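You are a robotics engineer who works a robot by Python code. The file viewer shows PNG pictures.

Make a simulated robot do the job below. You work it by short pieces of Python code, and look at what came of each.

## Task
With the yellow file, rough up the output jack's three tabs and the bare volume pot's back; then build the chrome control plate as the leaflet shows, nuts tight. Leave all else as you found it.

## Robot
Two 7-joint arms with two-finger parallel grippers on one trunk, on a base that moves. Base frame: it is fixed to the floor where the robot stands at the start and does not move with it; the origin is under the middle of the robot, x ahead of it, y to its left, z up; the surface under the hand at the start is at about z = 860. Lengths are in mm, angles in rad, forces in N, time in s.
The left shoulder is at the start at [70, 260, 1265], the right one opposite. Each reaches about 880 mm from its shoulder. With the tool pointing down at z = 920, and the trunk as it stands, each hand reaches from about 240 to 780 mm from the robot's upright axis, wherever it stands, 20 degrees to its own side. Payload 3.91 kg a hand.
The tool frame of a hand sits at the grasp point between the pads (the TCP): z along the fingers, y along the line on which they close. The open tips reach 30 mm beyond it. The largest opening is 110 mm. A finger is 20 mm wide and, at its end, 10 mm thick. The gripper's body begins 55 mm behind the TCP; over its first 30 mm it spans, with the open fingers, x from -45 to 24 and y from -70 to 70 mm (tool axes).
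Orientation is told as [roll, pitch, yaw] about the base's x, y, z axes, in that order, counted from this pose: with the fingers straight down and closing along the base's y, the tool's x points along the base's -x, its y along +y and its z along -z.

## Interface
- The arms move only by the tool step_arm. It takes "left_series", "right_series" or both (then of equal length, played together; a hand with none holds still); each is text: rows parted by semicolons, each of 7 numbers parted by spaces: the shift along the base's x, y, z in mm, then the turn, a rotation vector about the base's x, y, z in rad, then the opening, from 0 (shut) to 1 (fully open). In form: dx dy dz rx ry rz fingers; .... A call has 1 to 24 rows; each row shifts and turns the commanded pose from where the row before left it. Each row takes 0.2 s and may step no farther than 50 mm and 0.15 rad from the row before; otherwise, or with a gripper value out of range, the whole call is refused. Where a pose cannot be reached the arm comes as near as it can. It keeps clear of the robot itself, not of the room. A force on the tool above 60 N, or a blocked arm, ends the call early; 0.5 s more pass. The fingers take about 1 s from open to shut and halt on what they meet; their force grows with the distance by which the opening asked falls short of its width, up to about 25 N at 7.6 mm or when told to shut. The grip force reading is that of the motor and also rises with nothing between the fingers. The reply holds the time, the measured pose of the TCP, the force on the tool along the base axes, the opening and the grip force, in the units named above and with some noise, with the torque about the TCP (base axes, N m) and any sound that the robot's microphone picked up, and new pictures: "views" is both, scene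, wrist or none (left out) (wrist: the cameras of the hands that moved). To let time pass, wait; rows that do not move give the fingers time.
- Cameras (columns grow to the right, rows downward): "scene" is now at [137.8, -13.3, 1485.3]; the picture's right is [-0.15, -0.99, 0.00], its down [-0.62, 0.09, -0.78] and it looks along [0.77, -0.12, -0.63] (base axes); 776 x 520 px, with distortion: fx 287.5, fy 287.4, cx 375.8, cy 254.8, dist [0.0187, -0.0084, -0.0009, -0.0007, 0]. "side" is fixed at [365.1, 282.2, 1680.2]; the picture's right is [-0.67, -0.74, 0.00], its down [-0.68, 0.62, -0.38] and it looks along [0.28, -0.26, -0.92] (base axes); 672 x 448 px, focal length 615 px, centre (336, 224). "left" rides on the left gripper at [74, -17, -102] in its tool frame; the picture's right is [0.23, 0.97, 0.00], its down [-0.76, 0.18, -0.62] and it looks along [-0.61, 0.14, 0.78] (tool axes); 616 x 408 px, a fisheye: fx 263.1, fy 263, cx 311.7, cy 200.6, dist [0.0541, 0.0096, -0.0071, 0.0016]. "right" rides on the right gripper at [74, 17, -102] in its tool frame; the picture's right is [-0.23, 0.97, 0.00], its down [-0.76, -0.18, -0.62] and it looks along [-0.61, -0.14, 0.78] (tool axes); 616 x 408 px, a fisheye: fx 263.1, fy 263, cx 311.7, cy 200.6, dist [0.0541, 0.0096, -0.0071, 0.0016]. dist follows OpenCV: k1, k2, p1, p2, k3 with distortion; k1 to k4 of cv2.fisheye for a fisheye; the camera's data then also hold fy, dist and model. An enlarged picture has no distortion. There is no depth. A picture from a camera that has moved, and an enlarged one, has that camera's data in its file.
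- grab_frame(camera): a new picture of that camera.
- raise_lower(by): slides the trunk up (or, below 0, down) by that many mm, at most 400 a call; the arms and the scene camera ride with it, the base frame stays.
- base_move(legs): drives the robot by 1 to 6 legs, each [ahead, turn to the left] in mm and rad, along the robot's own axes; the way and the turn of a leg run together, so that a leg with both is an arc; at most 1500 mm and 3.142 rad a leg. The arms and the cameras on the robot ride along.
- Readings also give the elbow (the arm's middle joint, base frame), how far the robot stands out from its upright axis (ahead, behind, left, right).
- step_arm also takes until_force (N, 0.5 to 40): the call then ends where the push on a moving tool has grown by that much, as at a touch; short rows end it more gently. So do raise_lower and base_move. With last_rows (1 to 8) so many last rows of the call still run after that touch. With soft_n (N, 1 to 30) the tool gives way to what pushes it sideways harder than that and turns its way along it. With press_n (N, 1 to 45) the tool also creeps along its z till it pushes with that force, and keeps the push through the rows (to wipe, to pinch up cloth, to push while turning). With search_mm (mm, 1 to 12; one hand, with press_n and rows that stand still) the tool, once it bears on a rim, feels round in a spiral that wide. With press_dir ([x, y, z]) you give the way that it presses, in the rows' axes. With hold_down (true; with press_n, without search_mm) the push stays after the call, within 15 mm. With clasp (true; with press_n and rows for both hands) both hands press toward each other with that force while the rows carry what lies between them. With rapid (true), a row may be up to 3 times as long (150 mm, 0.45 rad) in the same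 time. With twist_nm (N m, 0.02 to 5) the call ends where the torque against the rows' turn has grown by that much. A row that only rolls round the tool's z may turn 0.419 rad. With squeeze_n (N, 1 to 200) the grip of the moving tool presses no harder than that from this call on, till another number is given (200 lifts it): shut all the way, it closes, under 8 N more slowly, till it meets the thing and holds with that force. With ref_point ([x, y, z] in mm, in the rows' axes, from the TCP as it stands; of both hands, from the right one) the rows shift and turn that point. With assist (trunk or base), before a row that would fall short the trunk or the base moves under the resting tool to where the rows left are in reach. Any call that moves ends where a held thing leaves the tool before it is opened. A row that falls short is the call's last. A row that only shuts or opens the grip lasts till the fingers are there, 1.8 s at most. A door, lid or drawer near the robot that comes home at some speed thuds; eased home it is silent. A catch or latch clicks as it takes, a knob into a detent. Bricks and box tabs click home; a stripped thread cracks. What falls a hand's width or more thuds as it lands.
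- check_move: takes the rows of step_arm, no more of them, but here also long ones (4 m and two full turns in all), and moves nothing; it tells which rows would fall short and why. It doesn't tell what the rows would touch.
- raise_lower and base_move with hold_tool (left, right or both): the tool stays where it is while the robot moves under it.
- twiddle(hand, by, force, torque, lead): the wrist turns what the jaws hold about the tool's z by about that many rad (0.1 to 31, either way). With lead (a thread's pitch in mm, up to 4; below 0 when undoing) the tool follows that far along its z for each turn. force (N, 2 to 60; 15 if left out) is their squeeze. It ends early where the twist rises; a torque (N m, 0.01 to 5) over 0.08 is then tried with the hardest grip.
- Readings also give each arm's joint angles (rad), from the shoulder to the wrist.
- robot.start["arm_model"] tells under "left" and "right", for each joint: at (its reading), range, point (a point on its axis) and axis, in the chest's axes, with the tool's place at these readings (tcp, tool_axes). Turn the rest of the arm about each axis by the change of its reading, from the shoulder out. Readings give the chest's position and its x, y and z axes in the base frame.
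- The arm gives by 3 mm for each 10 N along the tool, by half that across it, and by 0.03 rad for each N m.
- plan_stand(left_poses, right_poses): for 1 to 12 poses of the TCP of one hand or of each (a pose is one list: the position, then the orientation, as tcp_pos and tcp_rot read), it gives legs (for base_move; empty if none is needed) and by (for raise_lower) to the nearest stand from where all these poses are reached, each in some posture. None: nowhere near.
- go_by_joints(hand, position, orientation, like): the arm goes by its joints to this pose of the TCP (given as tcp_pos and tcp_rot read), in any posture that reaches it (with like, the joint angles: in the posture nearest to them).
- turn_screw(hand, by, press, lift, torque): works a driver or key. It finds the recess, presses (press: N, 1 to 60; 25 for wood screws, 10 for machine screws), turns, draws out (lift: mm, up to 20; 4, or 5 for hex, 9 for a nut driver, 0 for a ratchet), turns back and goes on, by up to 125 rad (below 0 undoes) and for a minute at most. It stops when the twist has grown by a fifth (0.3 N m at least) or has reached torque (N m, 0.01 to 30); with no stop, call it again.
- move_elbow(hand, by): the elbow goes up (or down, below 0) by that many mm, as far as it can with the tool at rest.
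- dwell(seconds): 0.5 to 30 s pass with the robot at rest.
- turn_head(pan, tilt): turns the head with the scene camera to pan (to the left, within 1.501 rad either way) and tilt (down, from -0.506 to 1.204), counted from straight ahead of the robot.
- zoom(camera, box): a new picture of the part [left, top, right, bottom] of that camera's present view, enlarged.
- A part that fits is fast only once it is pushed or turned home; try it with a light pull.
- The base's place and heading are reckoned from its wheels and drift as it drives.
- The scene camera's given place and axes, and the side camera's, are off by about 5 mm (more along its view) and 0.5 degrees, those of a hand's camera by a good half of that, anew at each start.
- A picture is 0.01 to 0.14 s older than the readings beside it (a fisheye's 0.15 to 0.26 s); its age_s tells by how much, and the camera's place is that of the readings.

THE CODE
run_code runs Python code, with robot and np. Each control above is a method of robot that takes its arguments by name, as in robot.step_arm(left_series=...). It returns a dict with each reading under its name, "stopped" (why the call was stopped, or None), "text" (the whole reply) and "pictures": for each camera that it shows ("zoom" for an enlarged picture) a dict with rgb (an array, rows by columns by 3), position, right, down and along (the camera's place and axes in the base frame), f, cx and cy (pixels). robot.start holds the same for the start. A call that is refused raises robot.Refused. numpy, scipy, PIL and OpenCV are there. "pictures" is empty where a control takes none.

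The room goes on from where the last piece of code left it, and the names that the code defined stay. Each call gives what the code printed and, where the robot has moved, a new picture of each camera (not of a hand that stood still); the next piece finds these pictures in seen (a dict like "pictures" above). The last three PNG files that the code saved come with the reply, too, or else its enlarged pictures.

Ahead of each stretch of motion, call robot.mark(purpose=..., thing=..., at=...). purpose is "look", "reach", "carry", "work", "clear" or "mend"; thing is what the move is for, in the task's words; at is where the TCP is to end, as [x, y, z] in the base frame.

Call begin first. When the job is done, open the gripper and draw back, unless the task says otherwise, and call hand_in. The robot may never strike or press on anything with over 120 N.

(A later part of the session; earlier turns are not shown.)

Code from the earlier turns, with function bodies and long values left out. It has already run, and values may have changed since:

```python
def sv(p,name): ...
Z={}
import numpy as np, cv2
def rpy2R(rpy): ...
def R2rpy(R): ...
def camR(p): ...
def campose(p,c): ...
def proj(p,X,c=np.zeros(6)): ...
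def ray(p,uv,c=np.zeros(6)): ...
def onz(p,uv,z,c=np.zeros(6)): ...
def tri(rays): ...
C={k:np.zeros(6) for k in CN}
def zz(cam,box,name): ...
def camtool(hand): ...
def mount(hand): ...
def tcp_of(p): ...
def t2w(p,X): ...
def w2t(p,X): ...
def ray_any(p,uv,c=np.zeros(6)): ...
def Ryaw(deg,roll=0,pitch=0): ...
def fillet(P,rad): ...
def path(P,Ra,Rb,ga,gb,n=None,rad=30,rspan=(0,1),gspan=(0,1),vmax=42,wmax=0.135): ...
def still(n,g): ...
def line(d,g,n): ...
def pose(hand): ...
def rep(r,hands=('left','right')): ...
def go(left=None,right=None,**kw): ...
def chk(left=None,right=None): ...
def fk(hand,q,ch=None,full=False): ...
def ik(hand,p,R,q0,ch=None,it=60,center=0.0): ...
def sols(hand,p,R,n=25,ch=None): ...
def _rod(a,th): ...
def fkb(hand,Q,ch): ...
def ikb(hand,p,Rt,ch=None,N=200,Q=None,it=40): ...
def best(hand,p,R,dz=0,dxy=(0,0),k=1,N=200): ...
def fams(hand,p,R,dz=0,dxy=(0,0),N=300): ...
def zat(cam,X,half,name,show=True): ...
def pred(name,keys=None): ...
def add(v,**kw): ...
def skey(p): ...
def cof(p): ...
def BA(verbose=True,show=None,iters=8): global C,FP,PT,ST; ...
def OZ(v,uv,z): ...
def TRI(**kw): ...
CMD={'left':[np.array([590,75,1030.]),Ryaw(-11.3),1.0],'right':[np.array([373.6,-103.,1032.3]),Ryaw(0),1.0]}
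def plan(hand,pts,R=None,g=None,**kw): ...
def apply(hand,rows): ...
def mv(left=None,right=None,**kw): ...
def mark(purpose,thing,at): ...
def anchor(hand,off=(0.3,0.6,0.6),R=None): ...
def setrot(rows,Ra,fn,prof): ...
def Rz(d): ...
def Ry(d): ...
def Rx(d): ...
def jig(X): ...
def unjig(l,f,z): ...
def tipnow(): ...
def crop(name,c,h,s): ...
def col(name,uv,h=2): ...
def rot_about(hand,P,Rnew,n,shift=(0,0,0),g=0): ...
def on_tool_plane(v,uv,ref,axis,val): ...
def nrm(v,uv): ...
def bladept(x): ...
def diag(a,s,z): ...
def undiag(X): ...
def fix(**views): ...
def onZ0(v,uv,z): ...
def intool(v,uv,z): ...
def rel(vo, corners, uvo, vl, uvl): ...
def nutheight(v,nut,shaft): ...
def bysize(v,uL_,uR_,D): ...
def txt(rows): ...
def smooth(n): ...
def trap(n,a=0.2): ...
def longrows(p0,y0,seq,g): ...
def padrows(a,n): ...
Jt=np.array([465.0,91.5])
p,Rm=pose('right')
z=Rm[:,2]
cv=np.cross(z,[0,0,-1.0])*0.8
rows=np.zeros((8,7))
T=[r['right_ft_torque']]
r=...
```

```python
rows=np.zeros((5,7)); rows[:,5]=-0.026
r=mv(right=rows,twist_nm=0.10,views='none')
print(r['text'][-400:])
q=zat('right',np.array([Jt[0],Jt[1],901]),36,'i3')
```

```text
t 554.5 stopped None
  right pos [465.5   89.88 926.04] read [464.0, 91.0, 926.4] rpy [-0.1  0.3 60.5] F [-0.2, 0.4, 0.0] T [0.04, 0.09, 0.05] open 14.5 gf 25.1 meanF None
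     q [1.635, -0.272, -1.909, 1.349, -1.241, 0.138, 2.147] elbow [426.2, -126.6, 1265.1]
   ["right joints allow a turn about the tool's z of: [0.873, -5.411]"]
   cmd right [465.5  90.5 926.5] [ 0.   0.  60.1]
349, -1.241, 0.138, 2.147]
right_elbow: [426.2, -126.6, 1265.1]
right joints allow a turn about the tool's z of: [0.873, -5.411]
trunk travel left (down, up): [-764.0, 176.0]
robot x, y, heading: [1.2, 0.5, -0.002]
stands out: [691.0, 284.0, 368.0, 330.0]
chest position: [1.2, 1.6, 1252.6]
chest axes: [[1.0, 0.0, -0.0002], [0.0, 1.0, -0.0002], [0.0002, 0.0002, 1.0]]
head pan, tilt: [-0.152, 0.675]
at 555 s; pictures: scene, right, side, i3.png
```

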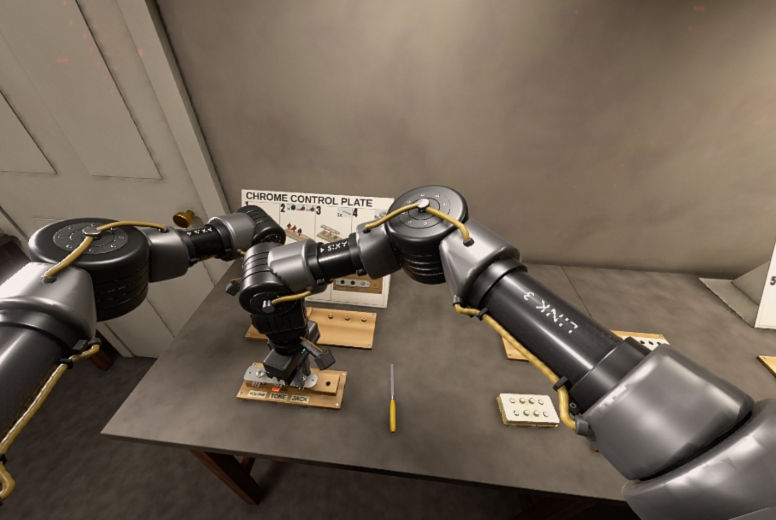

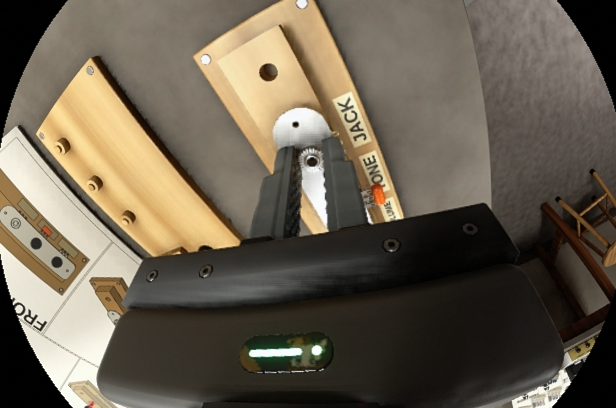

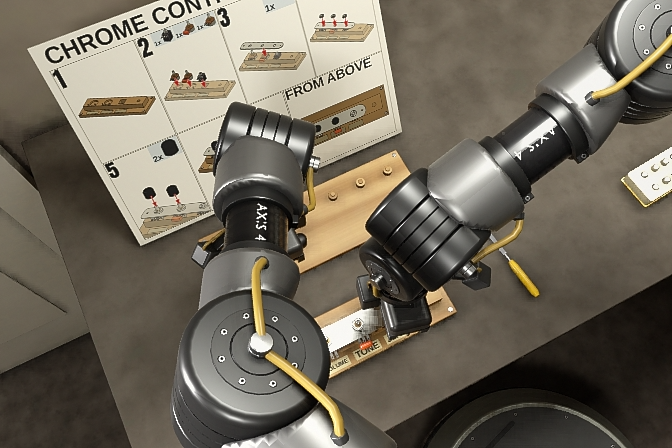

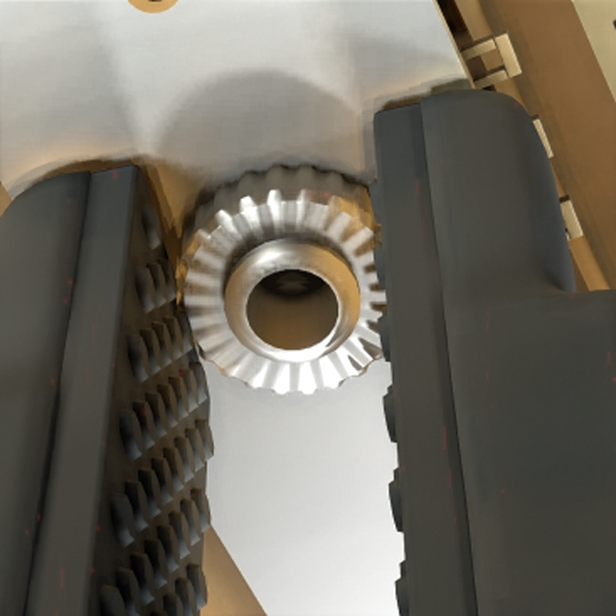

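```python
r=robot.grab_frame(camera='right'); print([k for k in r.keys()])
T=[];F=[];P=[]
for i in range(16):
    r=robot.grab_frame(camera='side')
    if 'right_ft_torque' in r: T.append(r['right_ft_torque']); F.append(r['right_force']); P.append(r['right_tcp_pos'])
if T: print(np.mean(T,0),np.std(T,0),np.mean(F,0),np.mean(P,0),np.std(P,0))
q=zat('side',np.array([Jt[0],Jt[1],899]),22,'i4')
q=zat('scene',np.array([Jt[0],Jt[1],899]),22,'i5')
q=zat('left',np.array([Jt[0],Jt[1],899]),22,'i6')
```

```text
['stopped', 'text', 'taken', 'pictures']
at 555 s; pictures: i4.png, i5.png, i6.png
```

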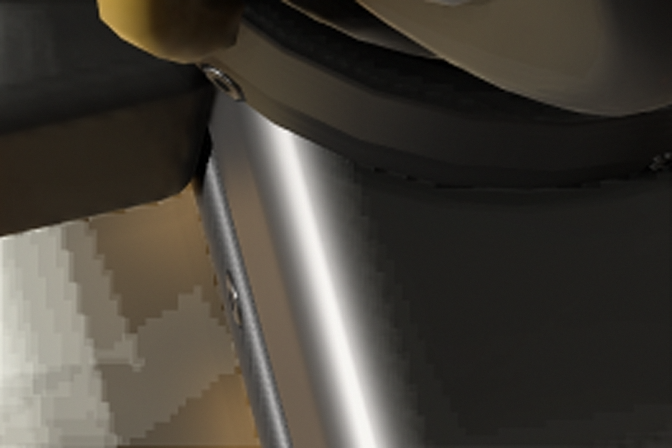

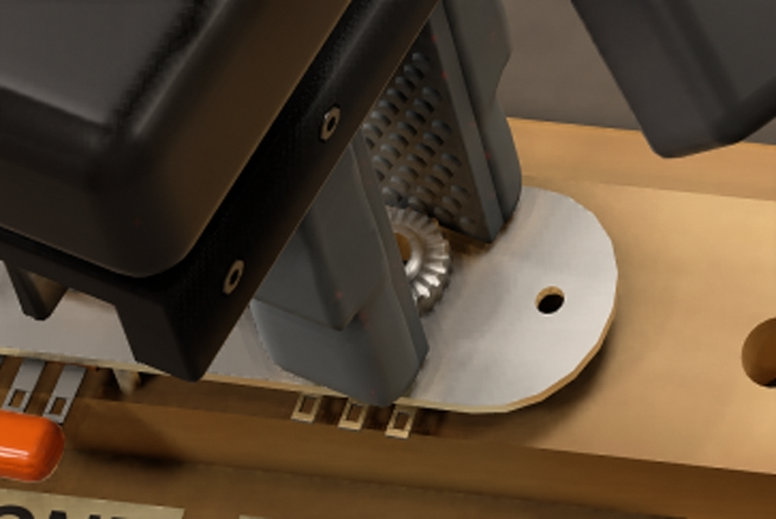

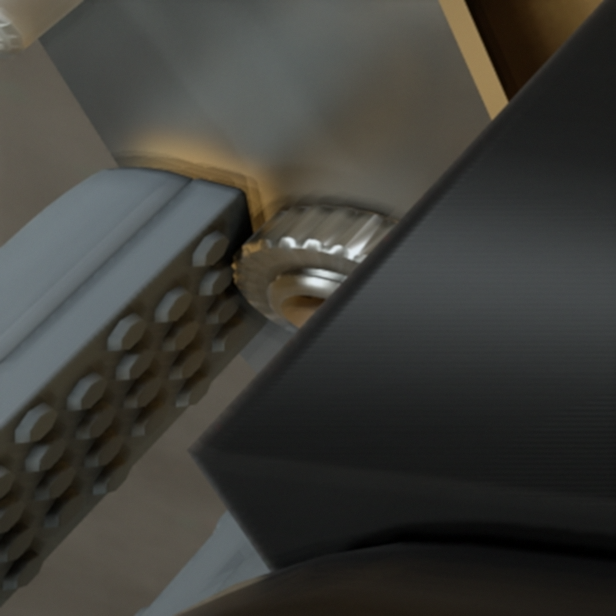

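```python
rows=np.zeros((12,7)); rows[:,5]=-0.055
r=mv(right=rows,twist_nm=0.12,press_n=3,views='none')
print(r['right_ft_torque'])
q=zat('right',np.array([Jt[0],Jt[1],901]),36,'i7')
q=zat('left',np.array([Jt[0],Jt[1],899]),22,'i8')
```

```text
t 557.7 stopped None
  right pos [464.06  90.99 926.51] read [464.4, 90.6, 925.8] rpy [ 0.24  0.25 22.61] F [-1.9, 2.6, 2.2] T [0.05, 0.06, 0.11] open 14.7 gf 25.0 meanF None
     q [1.559, -0.251, -1.791, 1.312, -1.354, 0.049, 2.745] elbow [432.1, -133.6, 1241.5]
   ["right joints allow a turn about the tool's z of: [0.175, -6.109]"]
   cmd right [465.5  90.5 926.5] [ 0.    0.   22.29]
[0.05, 0.06, 0.11]
at 558 s; pictures: scene, right, side, i7.png, i8.png
```

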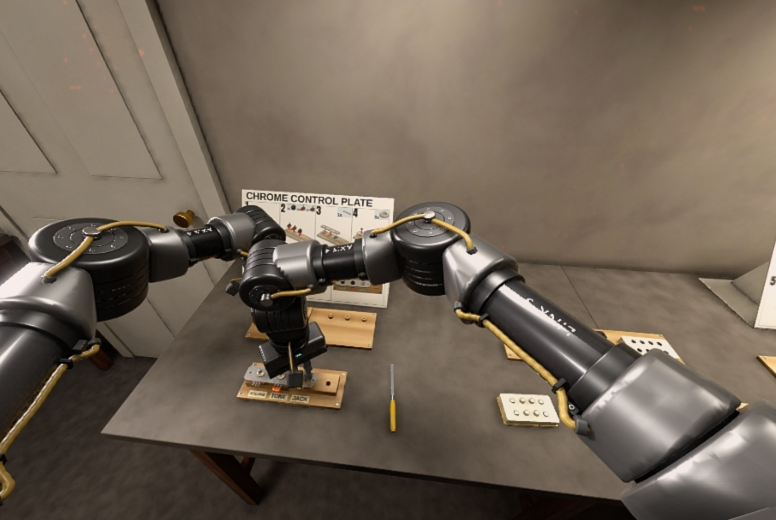

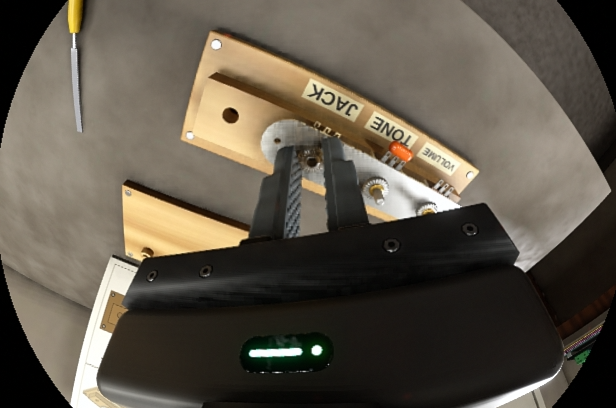

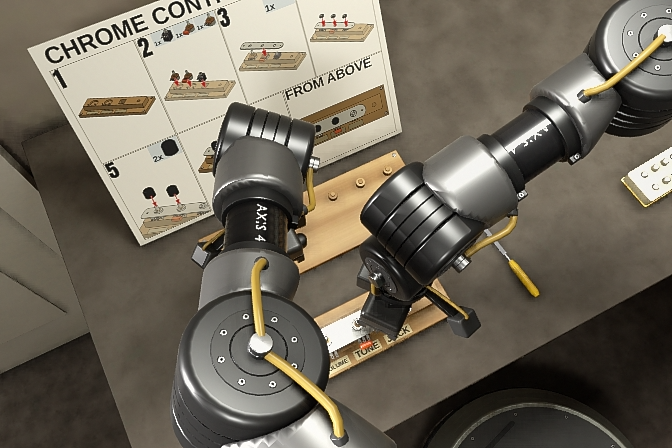

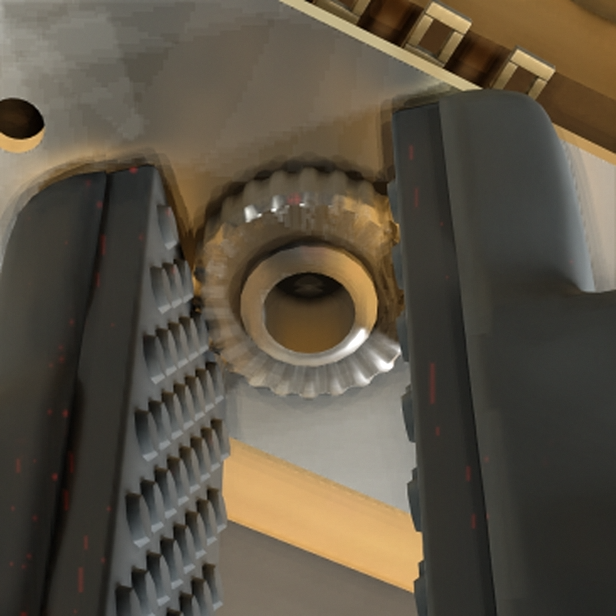

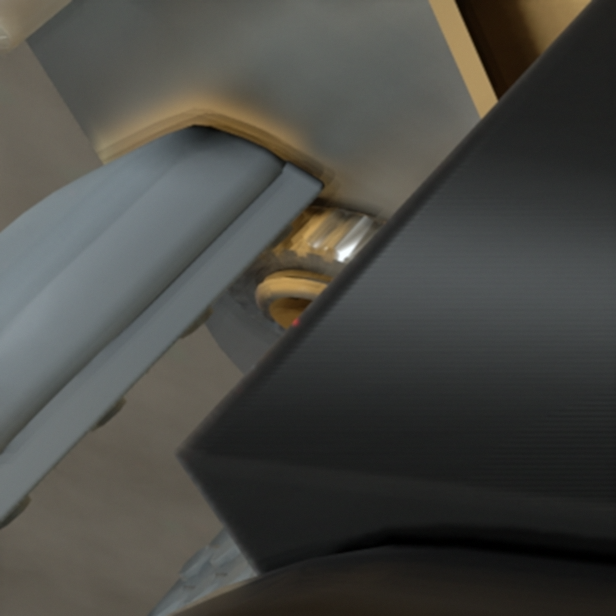

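```python
r=robot.twiddle(hand='right',by=4,force=25,torque=0.3,lead=0.1)
print(r['text'])
print(pose('right'))
q=zat('right',np.array([Jt[0],Jt[1],901]),36,'i9')
q=zat('left',np.array([Jt[0],Jt[1],899]),22,'j1')
```

```text
clock: 584.0
left_tcp_pos: [630.4, 147.7, 904.7]
left_tcp_rot: [-0.003, -0.005, -1.839]
left_force: [-0.7, 0.2, 1.2]
left_mean force: [-0.01, 0.18, 0.05]
left_ft_torque: [0.01, 0.0, 0.01]
left_opening: 18.3
left_gripper_force: 13.3
left_joint angles: [1.576, 0.14, -1.979, 1.026, -1.218, 0.218, 0.656]
left_elbow: [449.5, 285.3, 1241.0]
right_tcp_pos: [464.0, 90.7, 927.7]
right_tcp_rot: [0.014, -0.001, 2.683]
right_force: [1.2, -0.4, 1.1]
right_mean force: [0.31, 0.7, 0.7]
right_ft_torque: [0.03, 0.02, 0.0]
right_opening: 24.9
right_gripper_force: 0.1
right_joint angles: [1.613, -0.276, -1.878, 1.319, -1.283, 0.126, 0.492]
right_elbow: [425.5, -128.0, 1258.4]
trunk travel left (down, up): [-762.0, 178.0]
robot x, y, heading: [1.2, 0.5, -0.002]
stands out: [691.0, 284.0, 367.0, 330.0]
chest position: [1.3, 1.6, 1253.0]
chest axes: [[1.0, -0.0001, -0.0002], [0.0001, 1.0, -0.0002], [0.0002, 0.0002, 1.0]]
head pan, tilt: [-0.152, 0.675]
fingers rolled: 3.997
strokes: 3
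(array([465.61,  91.6 , 926.  ]), array([[ 0.9 , -0.44, -0.01],
       [-0.44, -0.9 , -0.01],
       [-0.  ,  0.02, -1.  ]]))
at 584 s; pictures: scene, right, side, i9.png, j1.png
```

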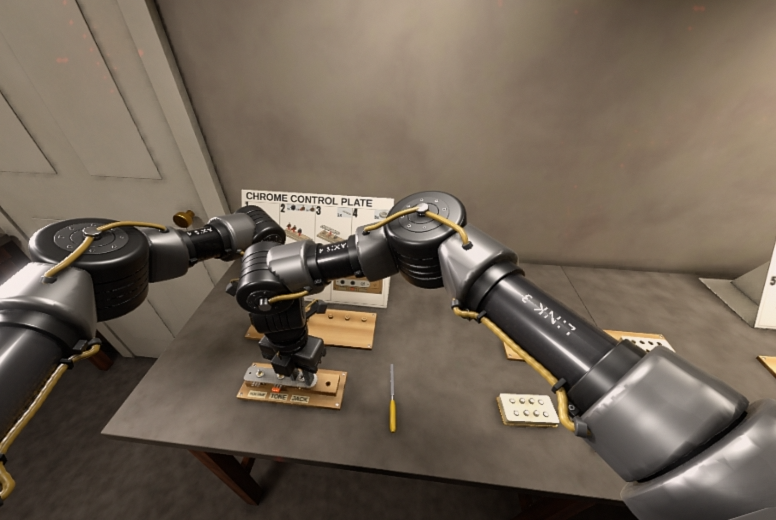

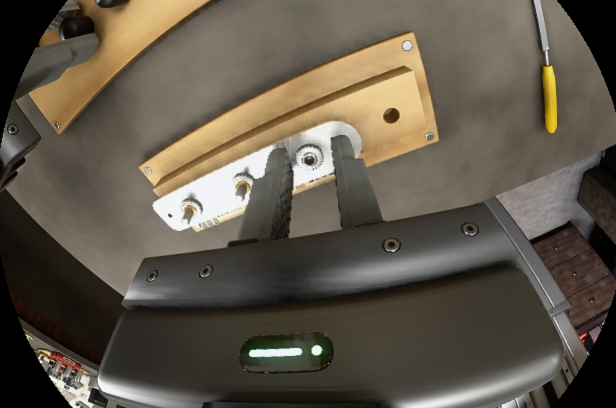

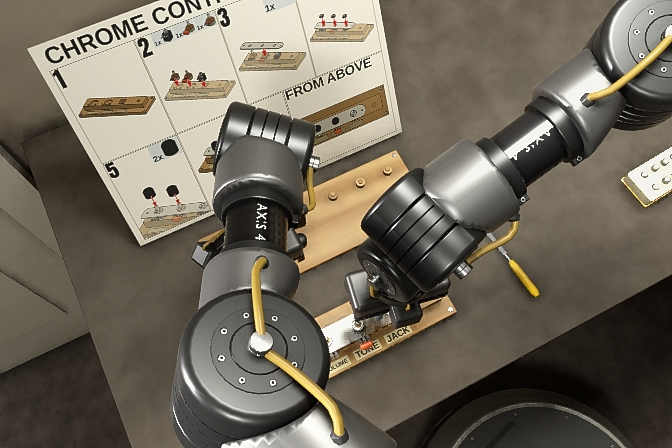

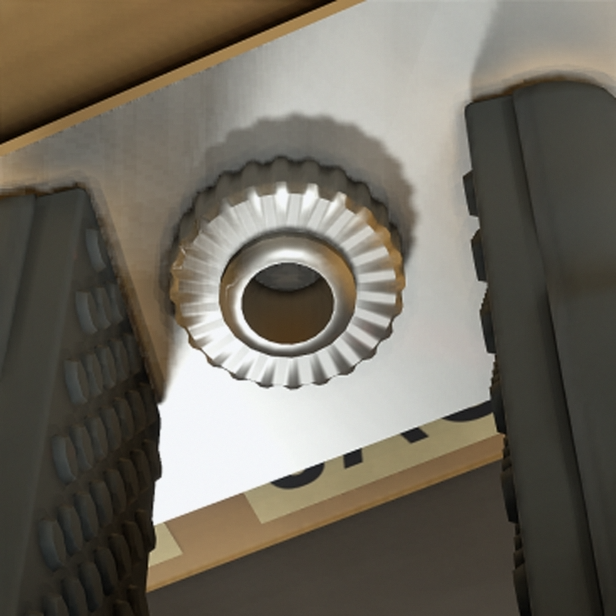

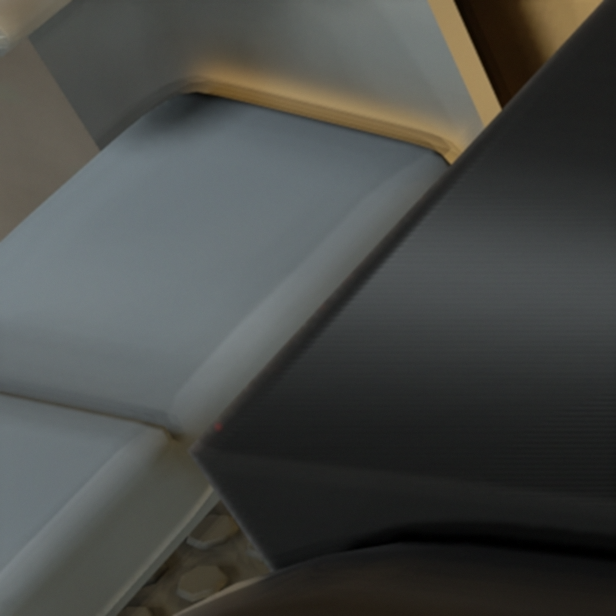

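```python
import cv2
from PIL import Image
def rect(v,uv,z=899.0,S=400,half=11):
    c=onZ0(v,uv,z); g=np.linspace(-half,half,S)
    XX,YY=np.meshgrid(g,g)
    P=np.stack([c[0]-YY.ravel(),c[1]-XX.ravel(),np.full(S*S,z)],1)
    uv2=proj(Z[v],P,C[Z[v]['cam']]).reshape(S,S,2).astype(np.float32)
    im=cv2.remap(Z[v]['rgb'],uv2[...,0],uv2[...,1],cv2.INTER_CUBIC)
    im=np.ascontiguousarray(im)
    for k in range(24):
        a=np.radians(15*k); 
        cv2.line(im,(int(S/2+np.cos(a)*S/2*8.3/half),int(S/2+np.sin(a)*S/2*8.3/half)),(int(S/2+np.cos(a)*S/2*10/half),int(S/2+np.sin(a)*S/2*10/half)),(255,0,0),1)
    cv2.putText(im,v,(5,25),0,0.8,(0,255,0),2)
    return im
ims=[rect(v,uv) for v,uv in (('h6',(314,316)),('h7',(303,303)),('h8',(297,312)),('h9',(296,284)),('i2',(300,315)),('i3',(292,293)),('i7',(309,298)),('i9',(287,287)))]
Image.fromarray(np.vstack([np.hstack(ims[:4]),np.hstack(ims[4:])])).save('rect.png')
```

```text
at 584 s; pictures: rect.png
```

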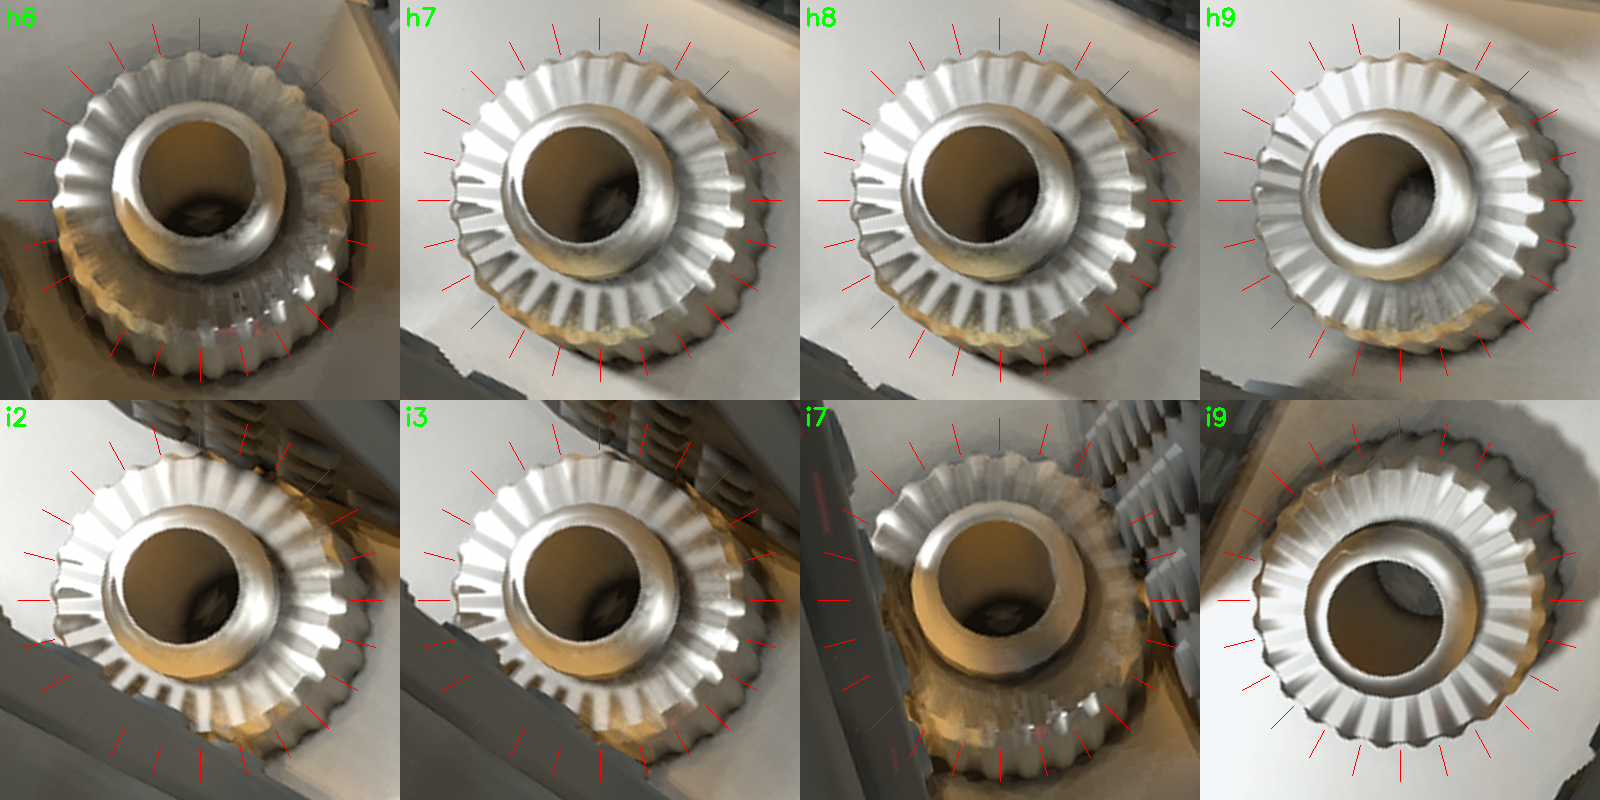

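```python
CMD['right']=[np.array([464.8,91.1,926.8]),Ryaw(153.7),25/110]
r=mv(right=still(2,0.0),squeeze_n=200,views='none')
rows=np.zeros((6,7)); rows[:,5]=-0.15
r=mv(right=rows,twist_nm=0.10,views='none')
print(r['stopped'], r['right_ft_torque'])
q=zat('right',np.array([Jt[0],Jt[1],901]),36,'j2')
```

```text
t 584.8 stopped None
  right pos [464.09  91.48 927.04] read [465.2, 92.7, 926.4] rpy [  0.75  -0.12 153.82] F [0.5, 1.4, 0.5] T [0.06, 0.0, 0.04] open 14.5 gf 25.1 meanF [0.47, 0.84, 0.16]
     q [1.613, -0.276, -1.878, 1.318, -1.283, 0.126, 0.49] elbow [425.5, -128.0, 1258.4]
   ["right joints allow a turn about the tool's z of: [2.443, -3.665]"]
   cmd right [464.8  91.1 926.8] [  0.    0.  153.7]
t 585.6 stopped stopped in row 2 (right hand): the torque grew by the amount asked; the commanded pose is now the measured one
  right pos [464.13  91.63 925.83] read [465.0, 92.8, 926.5] rpy [  0.68  -0.17 151.37] F [-0.6, 0.2, -0.1] T [0.01, 0.05, -0.03] open 14.4 gf 25.2 meanF None
     q [1.62, -0.276, -1.892, 1.325, -1.264, 0.134, 0.541] elbow [424.4, -130.7, 1262.9]
   ["right joints allow a turn about the tool's z of: [2.443, -3.84]", 'stopped in row 2 (right hand): the torque grew by the amount asked; the commanded pose is now the measured one']
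   cmd right [464.8  91.1 926.8] [  0.     0.   102.13]
stopped in row 2 (right hand): the torque grew by the amount asked; the commanded pose is now the measured one [0.01, 0.05, -0.03]
at 586 s; pictures: scene, right, side, j2.png
```

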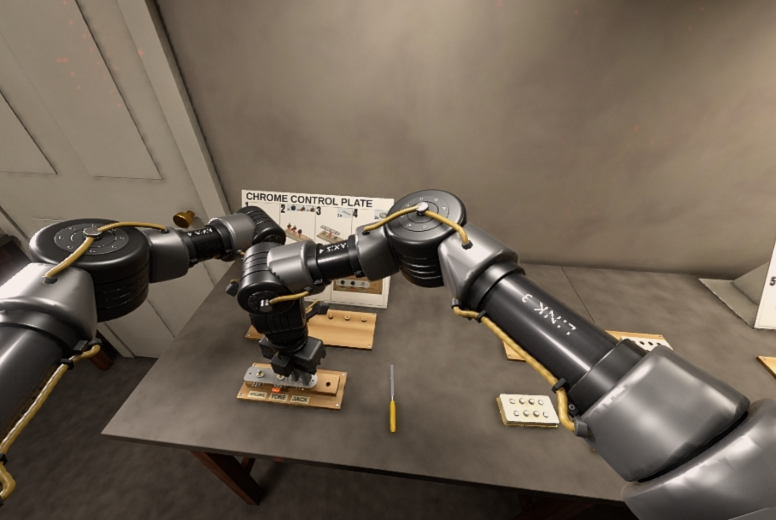

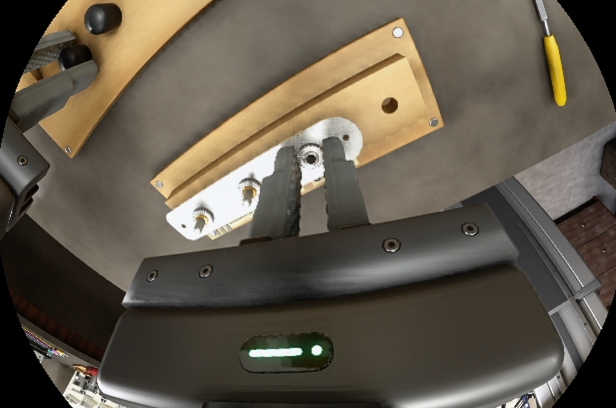

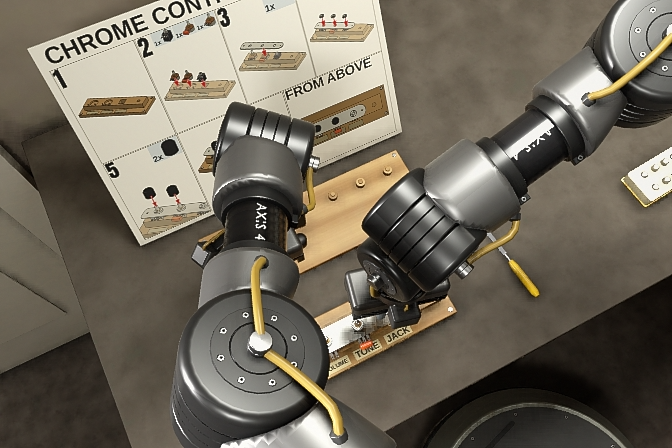

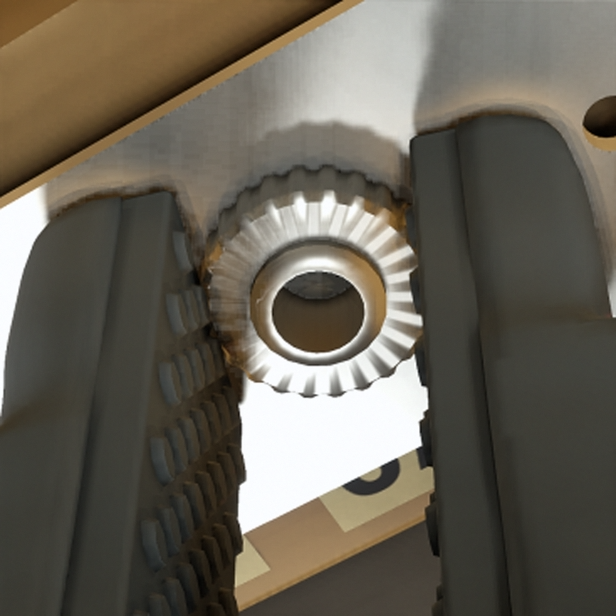

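```python
print('knob1 in hand',intool('g6',(322,168),35.4),intool('g6',(312,421),21.4))
CMD['right']=[np.array([464.6,92.2,926.2]),Ryaw(151.4),0.0]
CMD['left']=[np.array([630.3,147.9,905.2]),Ryaw(-105.2),0.0]
VS2=np.array([489.3,180.8])
mark('clear','nut on the output jack',[455,-150,1000])
r=mv(right=still(1,30/110),views='none')
n=17
Rr=plan('right',[[464.6,92.2,962],[455,-150,1000]],g=40/110,n=13,rad=22)
Rr=padrows(Rr,n+3)
p=CMD['left'][0]
L=plan('left',[[p[0],p[1],962],[VS2[0]+15,VS2[1]-3,975],[VS2[0],VS2[1],968]],g=0.0,n=n-3,rad=22); L[:,6]=0
L=np.vstack([still(3,0.0),L,still(3,0.0)])
c=robot.check_move(left_series=txt(L),right_series=txt(Rr))['text']; print(c)
if 'every row' in c:
    mark('carry','knob for the volume pot',[VS2[0],VS2[1],937])
    r=mv(left=L,right=Rr,squeeze_n=200,views='none')
    q=zat('left',np.array([VS2[0],VS2[1],922]),45,'k1')
    q=zat('scene',unjig(46.3,-1.2,905),42,'k2')
    q=zat('right',np.array([VS2[0],VS2[1],922]),25,'k3')
```

```text
knob1 in hand [ 9.13 -1.4  35.4 ] [-9.63  2.1  21.4 ]
t 586.2 stopped None
  right pos [466.    91.15 926.96] read [465.5, 90.9, 927.2] rpy [  0.67  -0.27 151.36] F [-0.3, 1.2, 0.7] T [0.01, 0.02, 0.02] open 29.7 gf 0.0 meanF [0.18, 0.47, -0.2]
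     q [1.618, -0.274, -1.894, 1.326, -1.262, 0.133, 0.539] elbow [427.3, -127.9, 1262.4]
   ["right joints allow a turn about the tool's z of: [2.443, -3.84]"]
   cmd right [464.6  92.2 926.2] [  0.    0.  151.4]
every row is in reach
t 590.3 stopped None
  left pos [488.95 182.15 969.14] read [488.9, 182.0, 969.2] rpy [  -0.19   -0.31 -105.33] F [0.3, 0.2, -1.2] T [0.0, 0.01, -0.02] open 18.1 gf 25.1 meanF [0.33, 0.18, 0.04]
     q [1.756, 0.433, -1.972, 1.897, -1.208, 0.063, 1.173] elbow [420.3, 394.3, 1318.3]
  right pos [ 456.18 -151.41 1000.86] read [456.1, -151.6, 1001.2] rpy [  0.68   0.03 151.35] F [-0.1, 0.1, -0.2] T [0.0, 0.0, 0.0] open 40.0 gf 0.0 meanF [-0.03, 0.16, -0.09]
     q [1.834, 0.365, -1.943, 2.028, -1.227, 0.108, 0.562] elbow [420.7, -368.9, 1346.2]
   ["left joints allow a turn about the tool's z of: [4.189, -1.745]", "right joints allow a turn about the tool's z of: [2.443, -3.665]"]
   cmd left [489.3 180.8 968. ] [   0.     0.  -105.2]
   cmd right [ 455. -150. 1000.] [  0.    0.  151.4]
at 590 s; pictures: scene, right, left, side, k1.png, k2.png, k3.png
```

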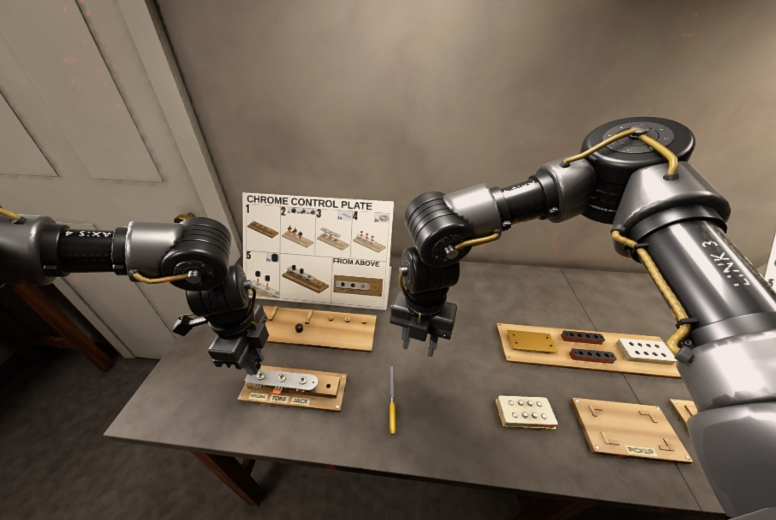

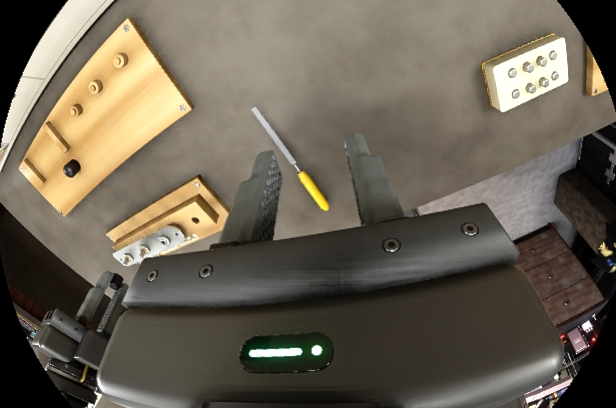

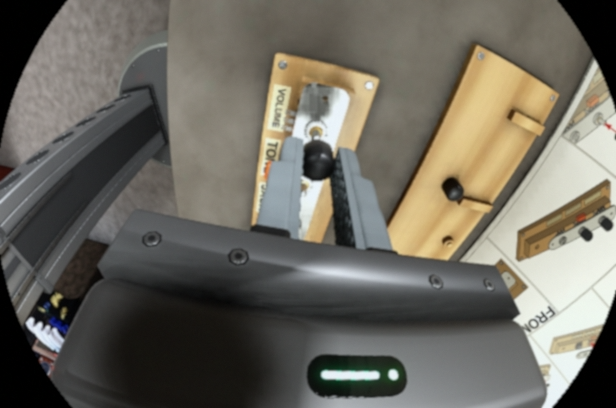

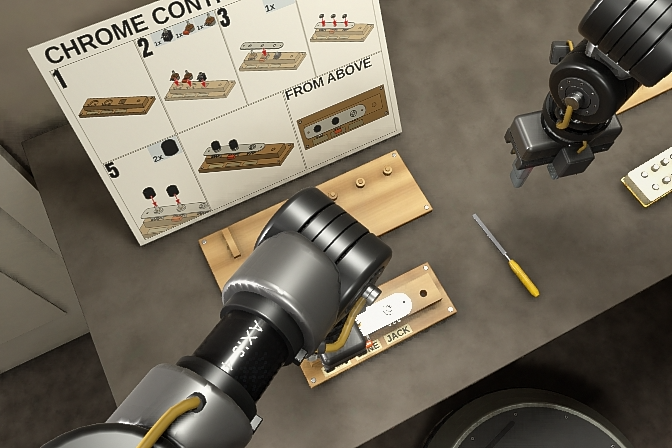

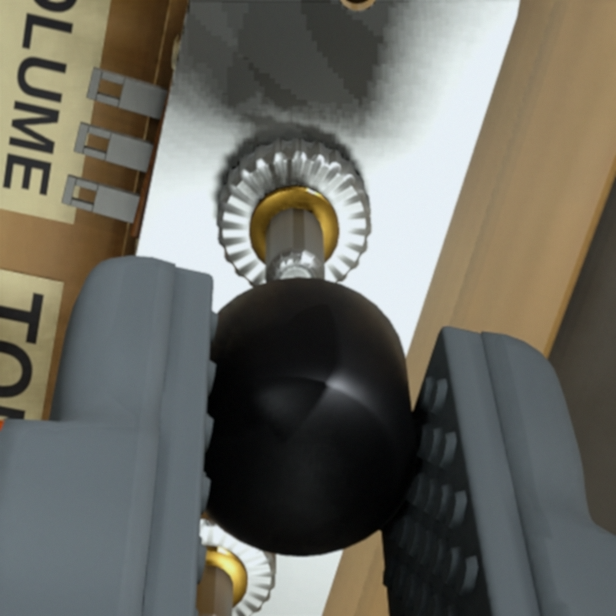

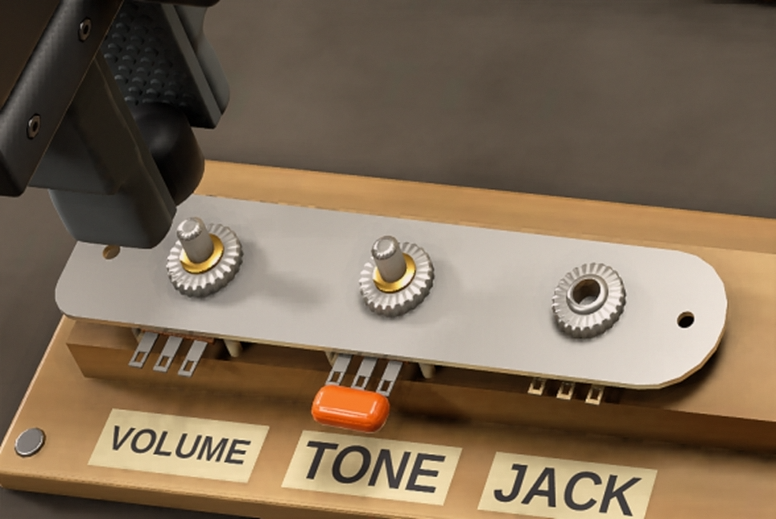

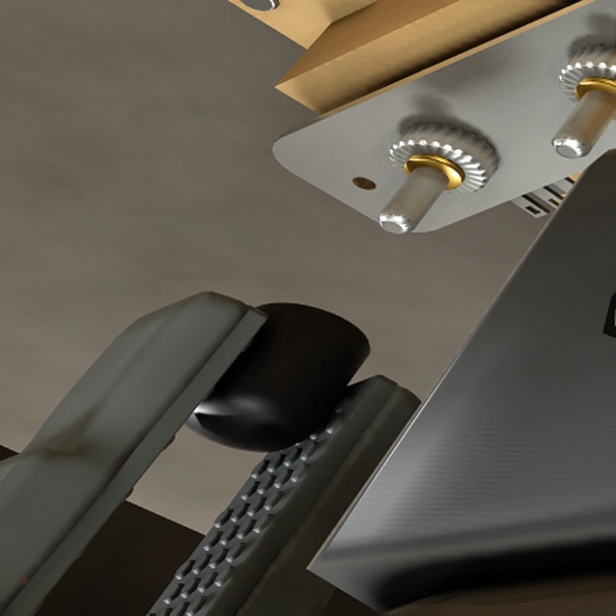

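```python
print('knob',intool('k1',(303,279),35.3),intool('k1',(305,555),21.3))
for uv,z in (((295,279),912.6),((294,219),899.2),((294,227),900.8)):
    s=onZ0('k1',uv,z); print(s,w2t(Z['k1'],s))
print(tcp_of(Z['k1']))
print(TRI(k1=(295,279),k2=(189,227),k3=(394,226)))
```

```text
knob [ 8.84 -1.91 35.3 ] [-9.61  2.66 21.3 ]
[488.49 180.94 912.6 ] [[-0.99  0.06 56.54]]
[488.48 181.36 899.2 ] [[-0.52 -0.   69.94]]
[488.47 181.17 900.8 ] [[-0.71  0.03 68.34]]
(array([488.95, 182.15, 969.14]), array([[ 0.26,  0.96, -0.  ],
       [ 0.96, -0.26, -0.  ],
       [-0.01, -0.  , -1.  ]]))
[488.57 180.24 910.57]
at 590 s; pictures: none, as the robot has not moved
```

```python
n=6
rows=np.zeros((n+3,7)); rows[:n,2]=-18.5*np.diff(smooth(n)); rows[:3,0]=-0.4/3; rows[:3,1]=-0.3/3
r=mv(left=rows,views='none')
q=zat('left',np.array([VS2[0],VS2[1],912]),45,'k4')
q=zat('right',np.array([VS2[0],VS2[1],915]),22,'k5')
```

```text
t 592.4 stopped None
  left pos [487.9  181.37 949.63] read [488.3, 181.7, 949.9] rpy [  -0.15   -0.29 -105.35] F [0.0, -0.3, -0.2] T [0.01, 0.01, -0.01] open 18.1 gf 24.5 meanF [0.29, -0.28, 0.42]
     q [1.73, 0.422, -2.005, 1.881, -1.173, 0.033, 1.166] elbow [425.8, 389.8, 1306.1]
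   ["left joints allow a turn about the tool's z of: [4.189, -1.745]"]
   cmd left [488.9 180.5 949.5] [   0.     0.  -105.2]
at 592 s; pictures: scene, left, side, k4.png, k5.png
```

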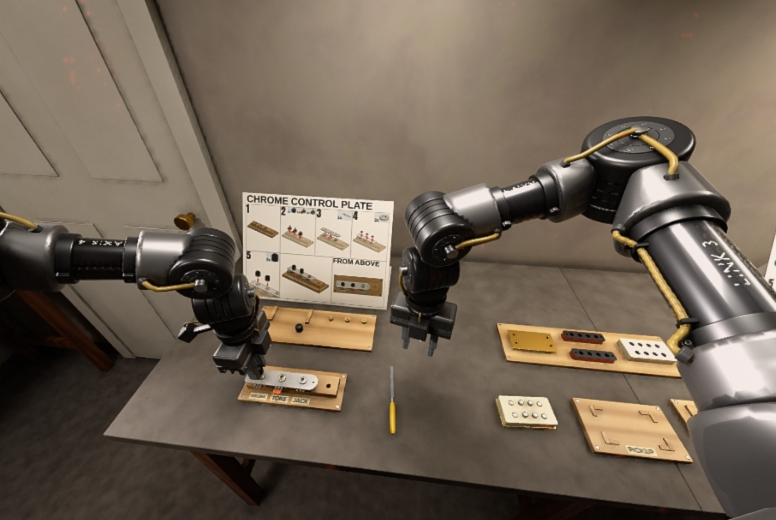

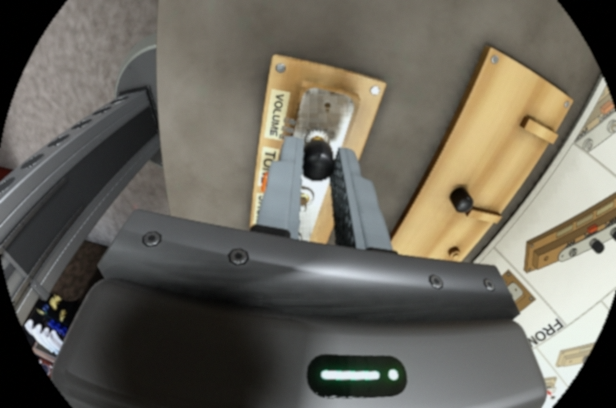

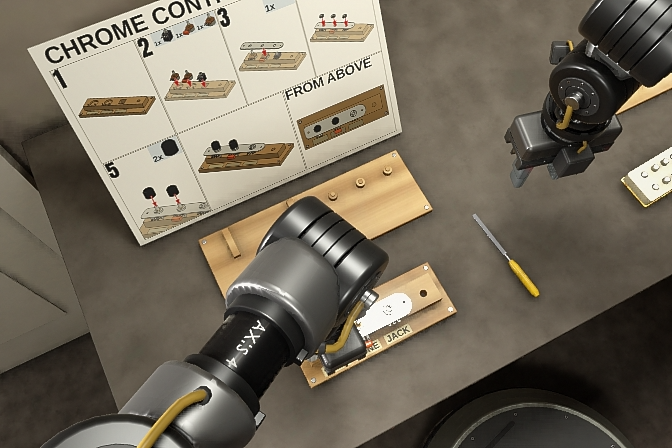

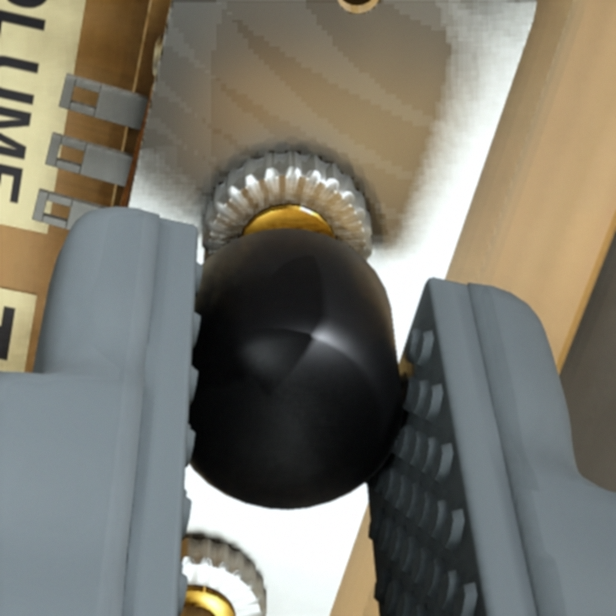

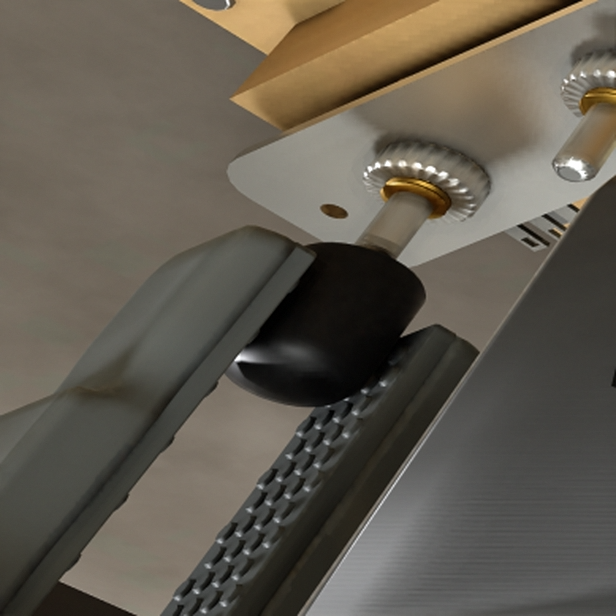

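```python
for v,pts in (('k1',[((294,186),899.5),((294,139),896),((294,219),899.2)]),('k4',[((289,205),899.5),((288,152),896),((288,241),899.2)])):
    print(v,[w2t(Z[v],onZ0(v,uv,z))[0].round(2) for uv,z in pts])
```

```text
k1 [array([ 3.1 , -0.9 , 69.63]), array([ 6.65, -1.73, 73.11]), array([-0.52, -0.  , 69.94])]
k4 [array([ 4.6 , -0.59, 50.1 ]), array([ 8.19, -1.53, 53.59]), array([ 0.91,  0.24, 50.42])]
at 592 s; pictures: none, as the robot has not moved
```

```python
rows=np.zeros((12,7)); rows[0,:3]=[0.2,0.7,-0.5]; rows[1:,2]=-1.4
r=mv(left=rows,until_force=6,views='none')
q=zat('right',np.array([VS2[0],VS2[1],910]),22,'k6')
```

```text
t 595.3 stopped stopped in row 12 (left hand): the force on the tool changed by as much as was asked; the commanded pose now lies on the row's line, as far along as the tool got
  left pos [489.13 181.37 938.26] read [489.5, 181.0, 937.5] rpy [  -0.22   -0.48 -105.31] F [-0.8, -3.5, -1.4] T [-0.1, 0.03, 0.03] open 18.1 gf 25.0 meanF None
     q [1.705, 0.421, -2.011, 1.866, -1.161, 0.016, 1.152] elbow [424.1, 388.2, 1296.4]
   ["left joints allow a turn about the tool's z of: [4.189, -1.92]", 'heard: snap', "stopped in row 12 (left hand): the force on the tool changed by as much as was asked; the commanded pose now lies on the row's line, as far along as the tool got"]
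   cmd left [489.1 181.2 933.6] [   0.     0.  -105.2]
at 595 s; pictures: scene, left, side, k6.png
```

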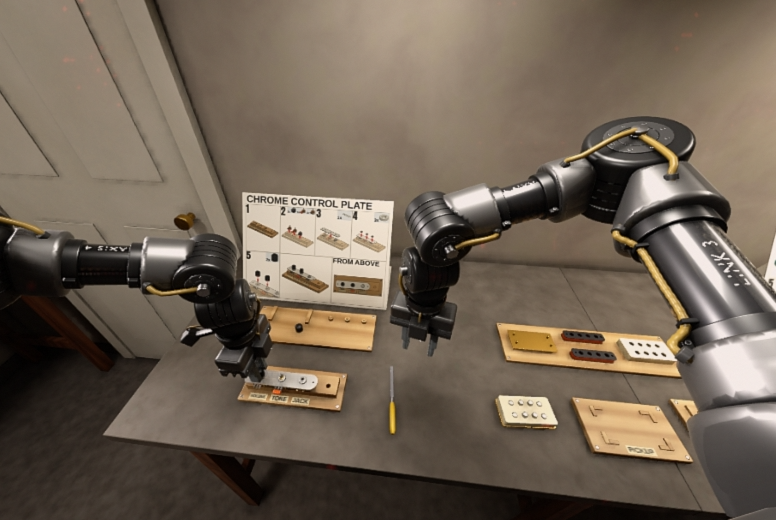

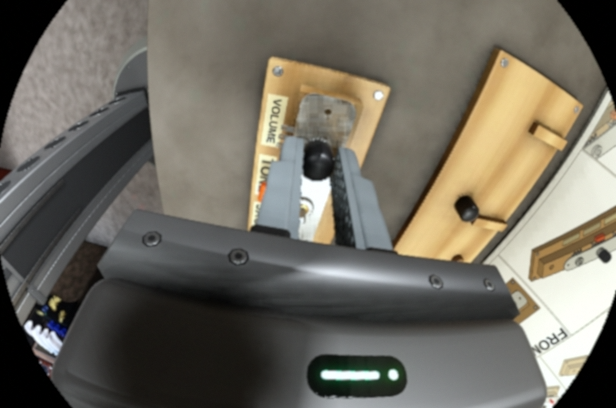

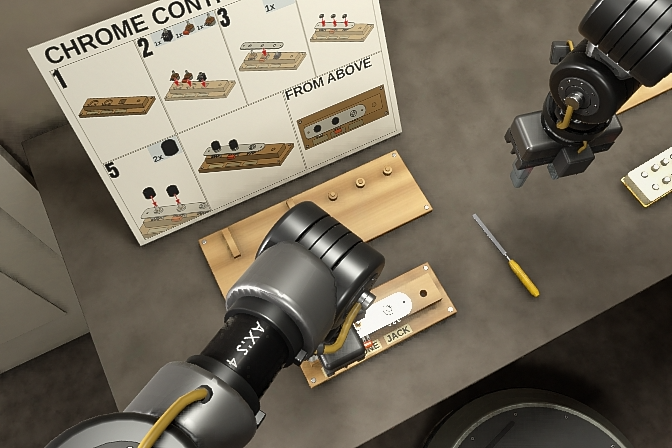

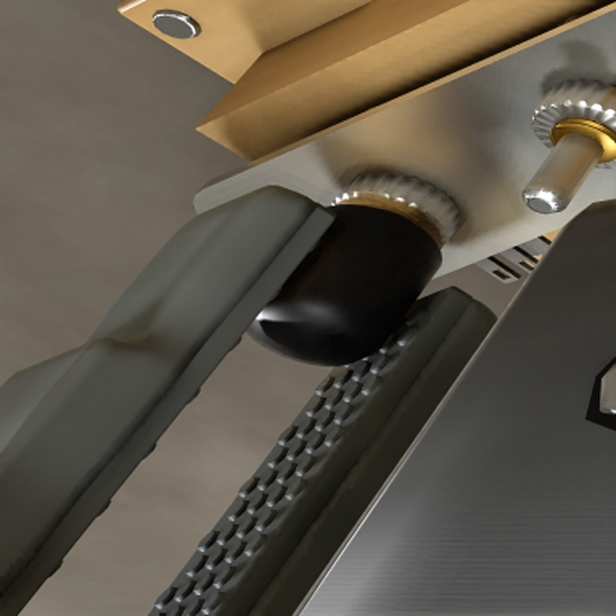

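```python
mark('work','knob on the volume pot',[489.2,181.0,937])
rows=np.zeros((7,7)); rows[:,2]=-0.8; rows[0,1]=-0.4
r=mv(left=rows,until_force=12,views='none')
rows=np.zeros((6,7)); rows[:,2]=0.7
r=mv(left=rows,until_force=4,views='none')
q=zat('right',np.array([VS2[0],VS2[1],910]),22,'k7')
```

```text
t 597.3 stopped stopped in row 7 (left hand): the force on the tool changed by as much as was asked; the commanded pose now lies on the row's line, as far along as the tool got
  left pos [489.37 182.38 938.89] read [489.5, 180.8, 937.5] rpy [  -0.14   -0.33 -105.29] F [-0.1, 0.1, 0.8] T [-0.03, 0.0, 0.0] open 18.1 gf 25.0 meanF None
     q [1.703, 0.419, -2.007, 1.866, -1.166, 0.014, 1.154] elbow [425.6, 388.0, 1299.8]
   ["left joints allow a turn about the tool's z of: [4.189, -1.92]", "stopped in row 7 (left hand): the force on the tool changed by as much as was asked; the commanded pose now lies on the row's line, as far along as the tool got"]
   cmd left [489.1 180.8 928. ] [   0.     0.  -105.2]
t 598.9 stopped None
  left pos [489.42 180.91 940.99] read [488.5, 180.1, 940.4] rpy [  -0.21   -0.28 -105.34] F [-0.8, -0.8, -2.4] T [0.04, 0.04, 0.0] open 18.1 gf 24.9 meanF None
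     q [1.709, 0.419, -2.005, 1.868, -1.171, 0.017, 1.155] elbow [426.0, 387.8, 1299.7]
   ["left joints allow a turn about the tool's z of: [4.189, -1.92]"]
   cmd left [489.1 180.8 932.2] [   0.     0.  -105.2]
at 599 s; pictures: scene, side, k7.png
```

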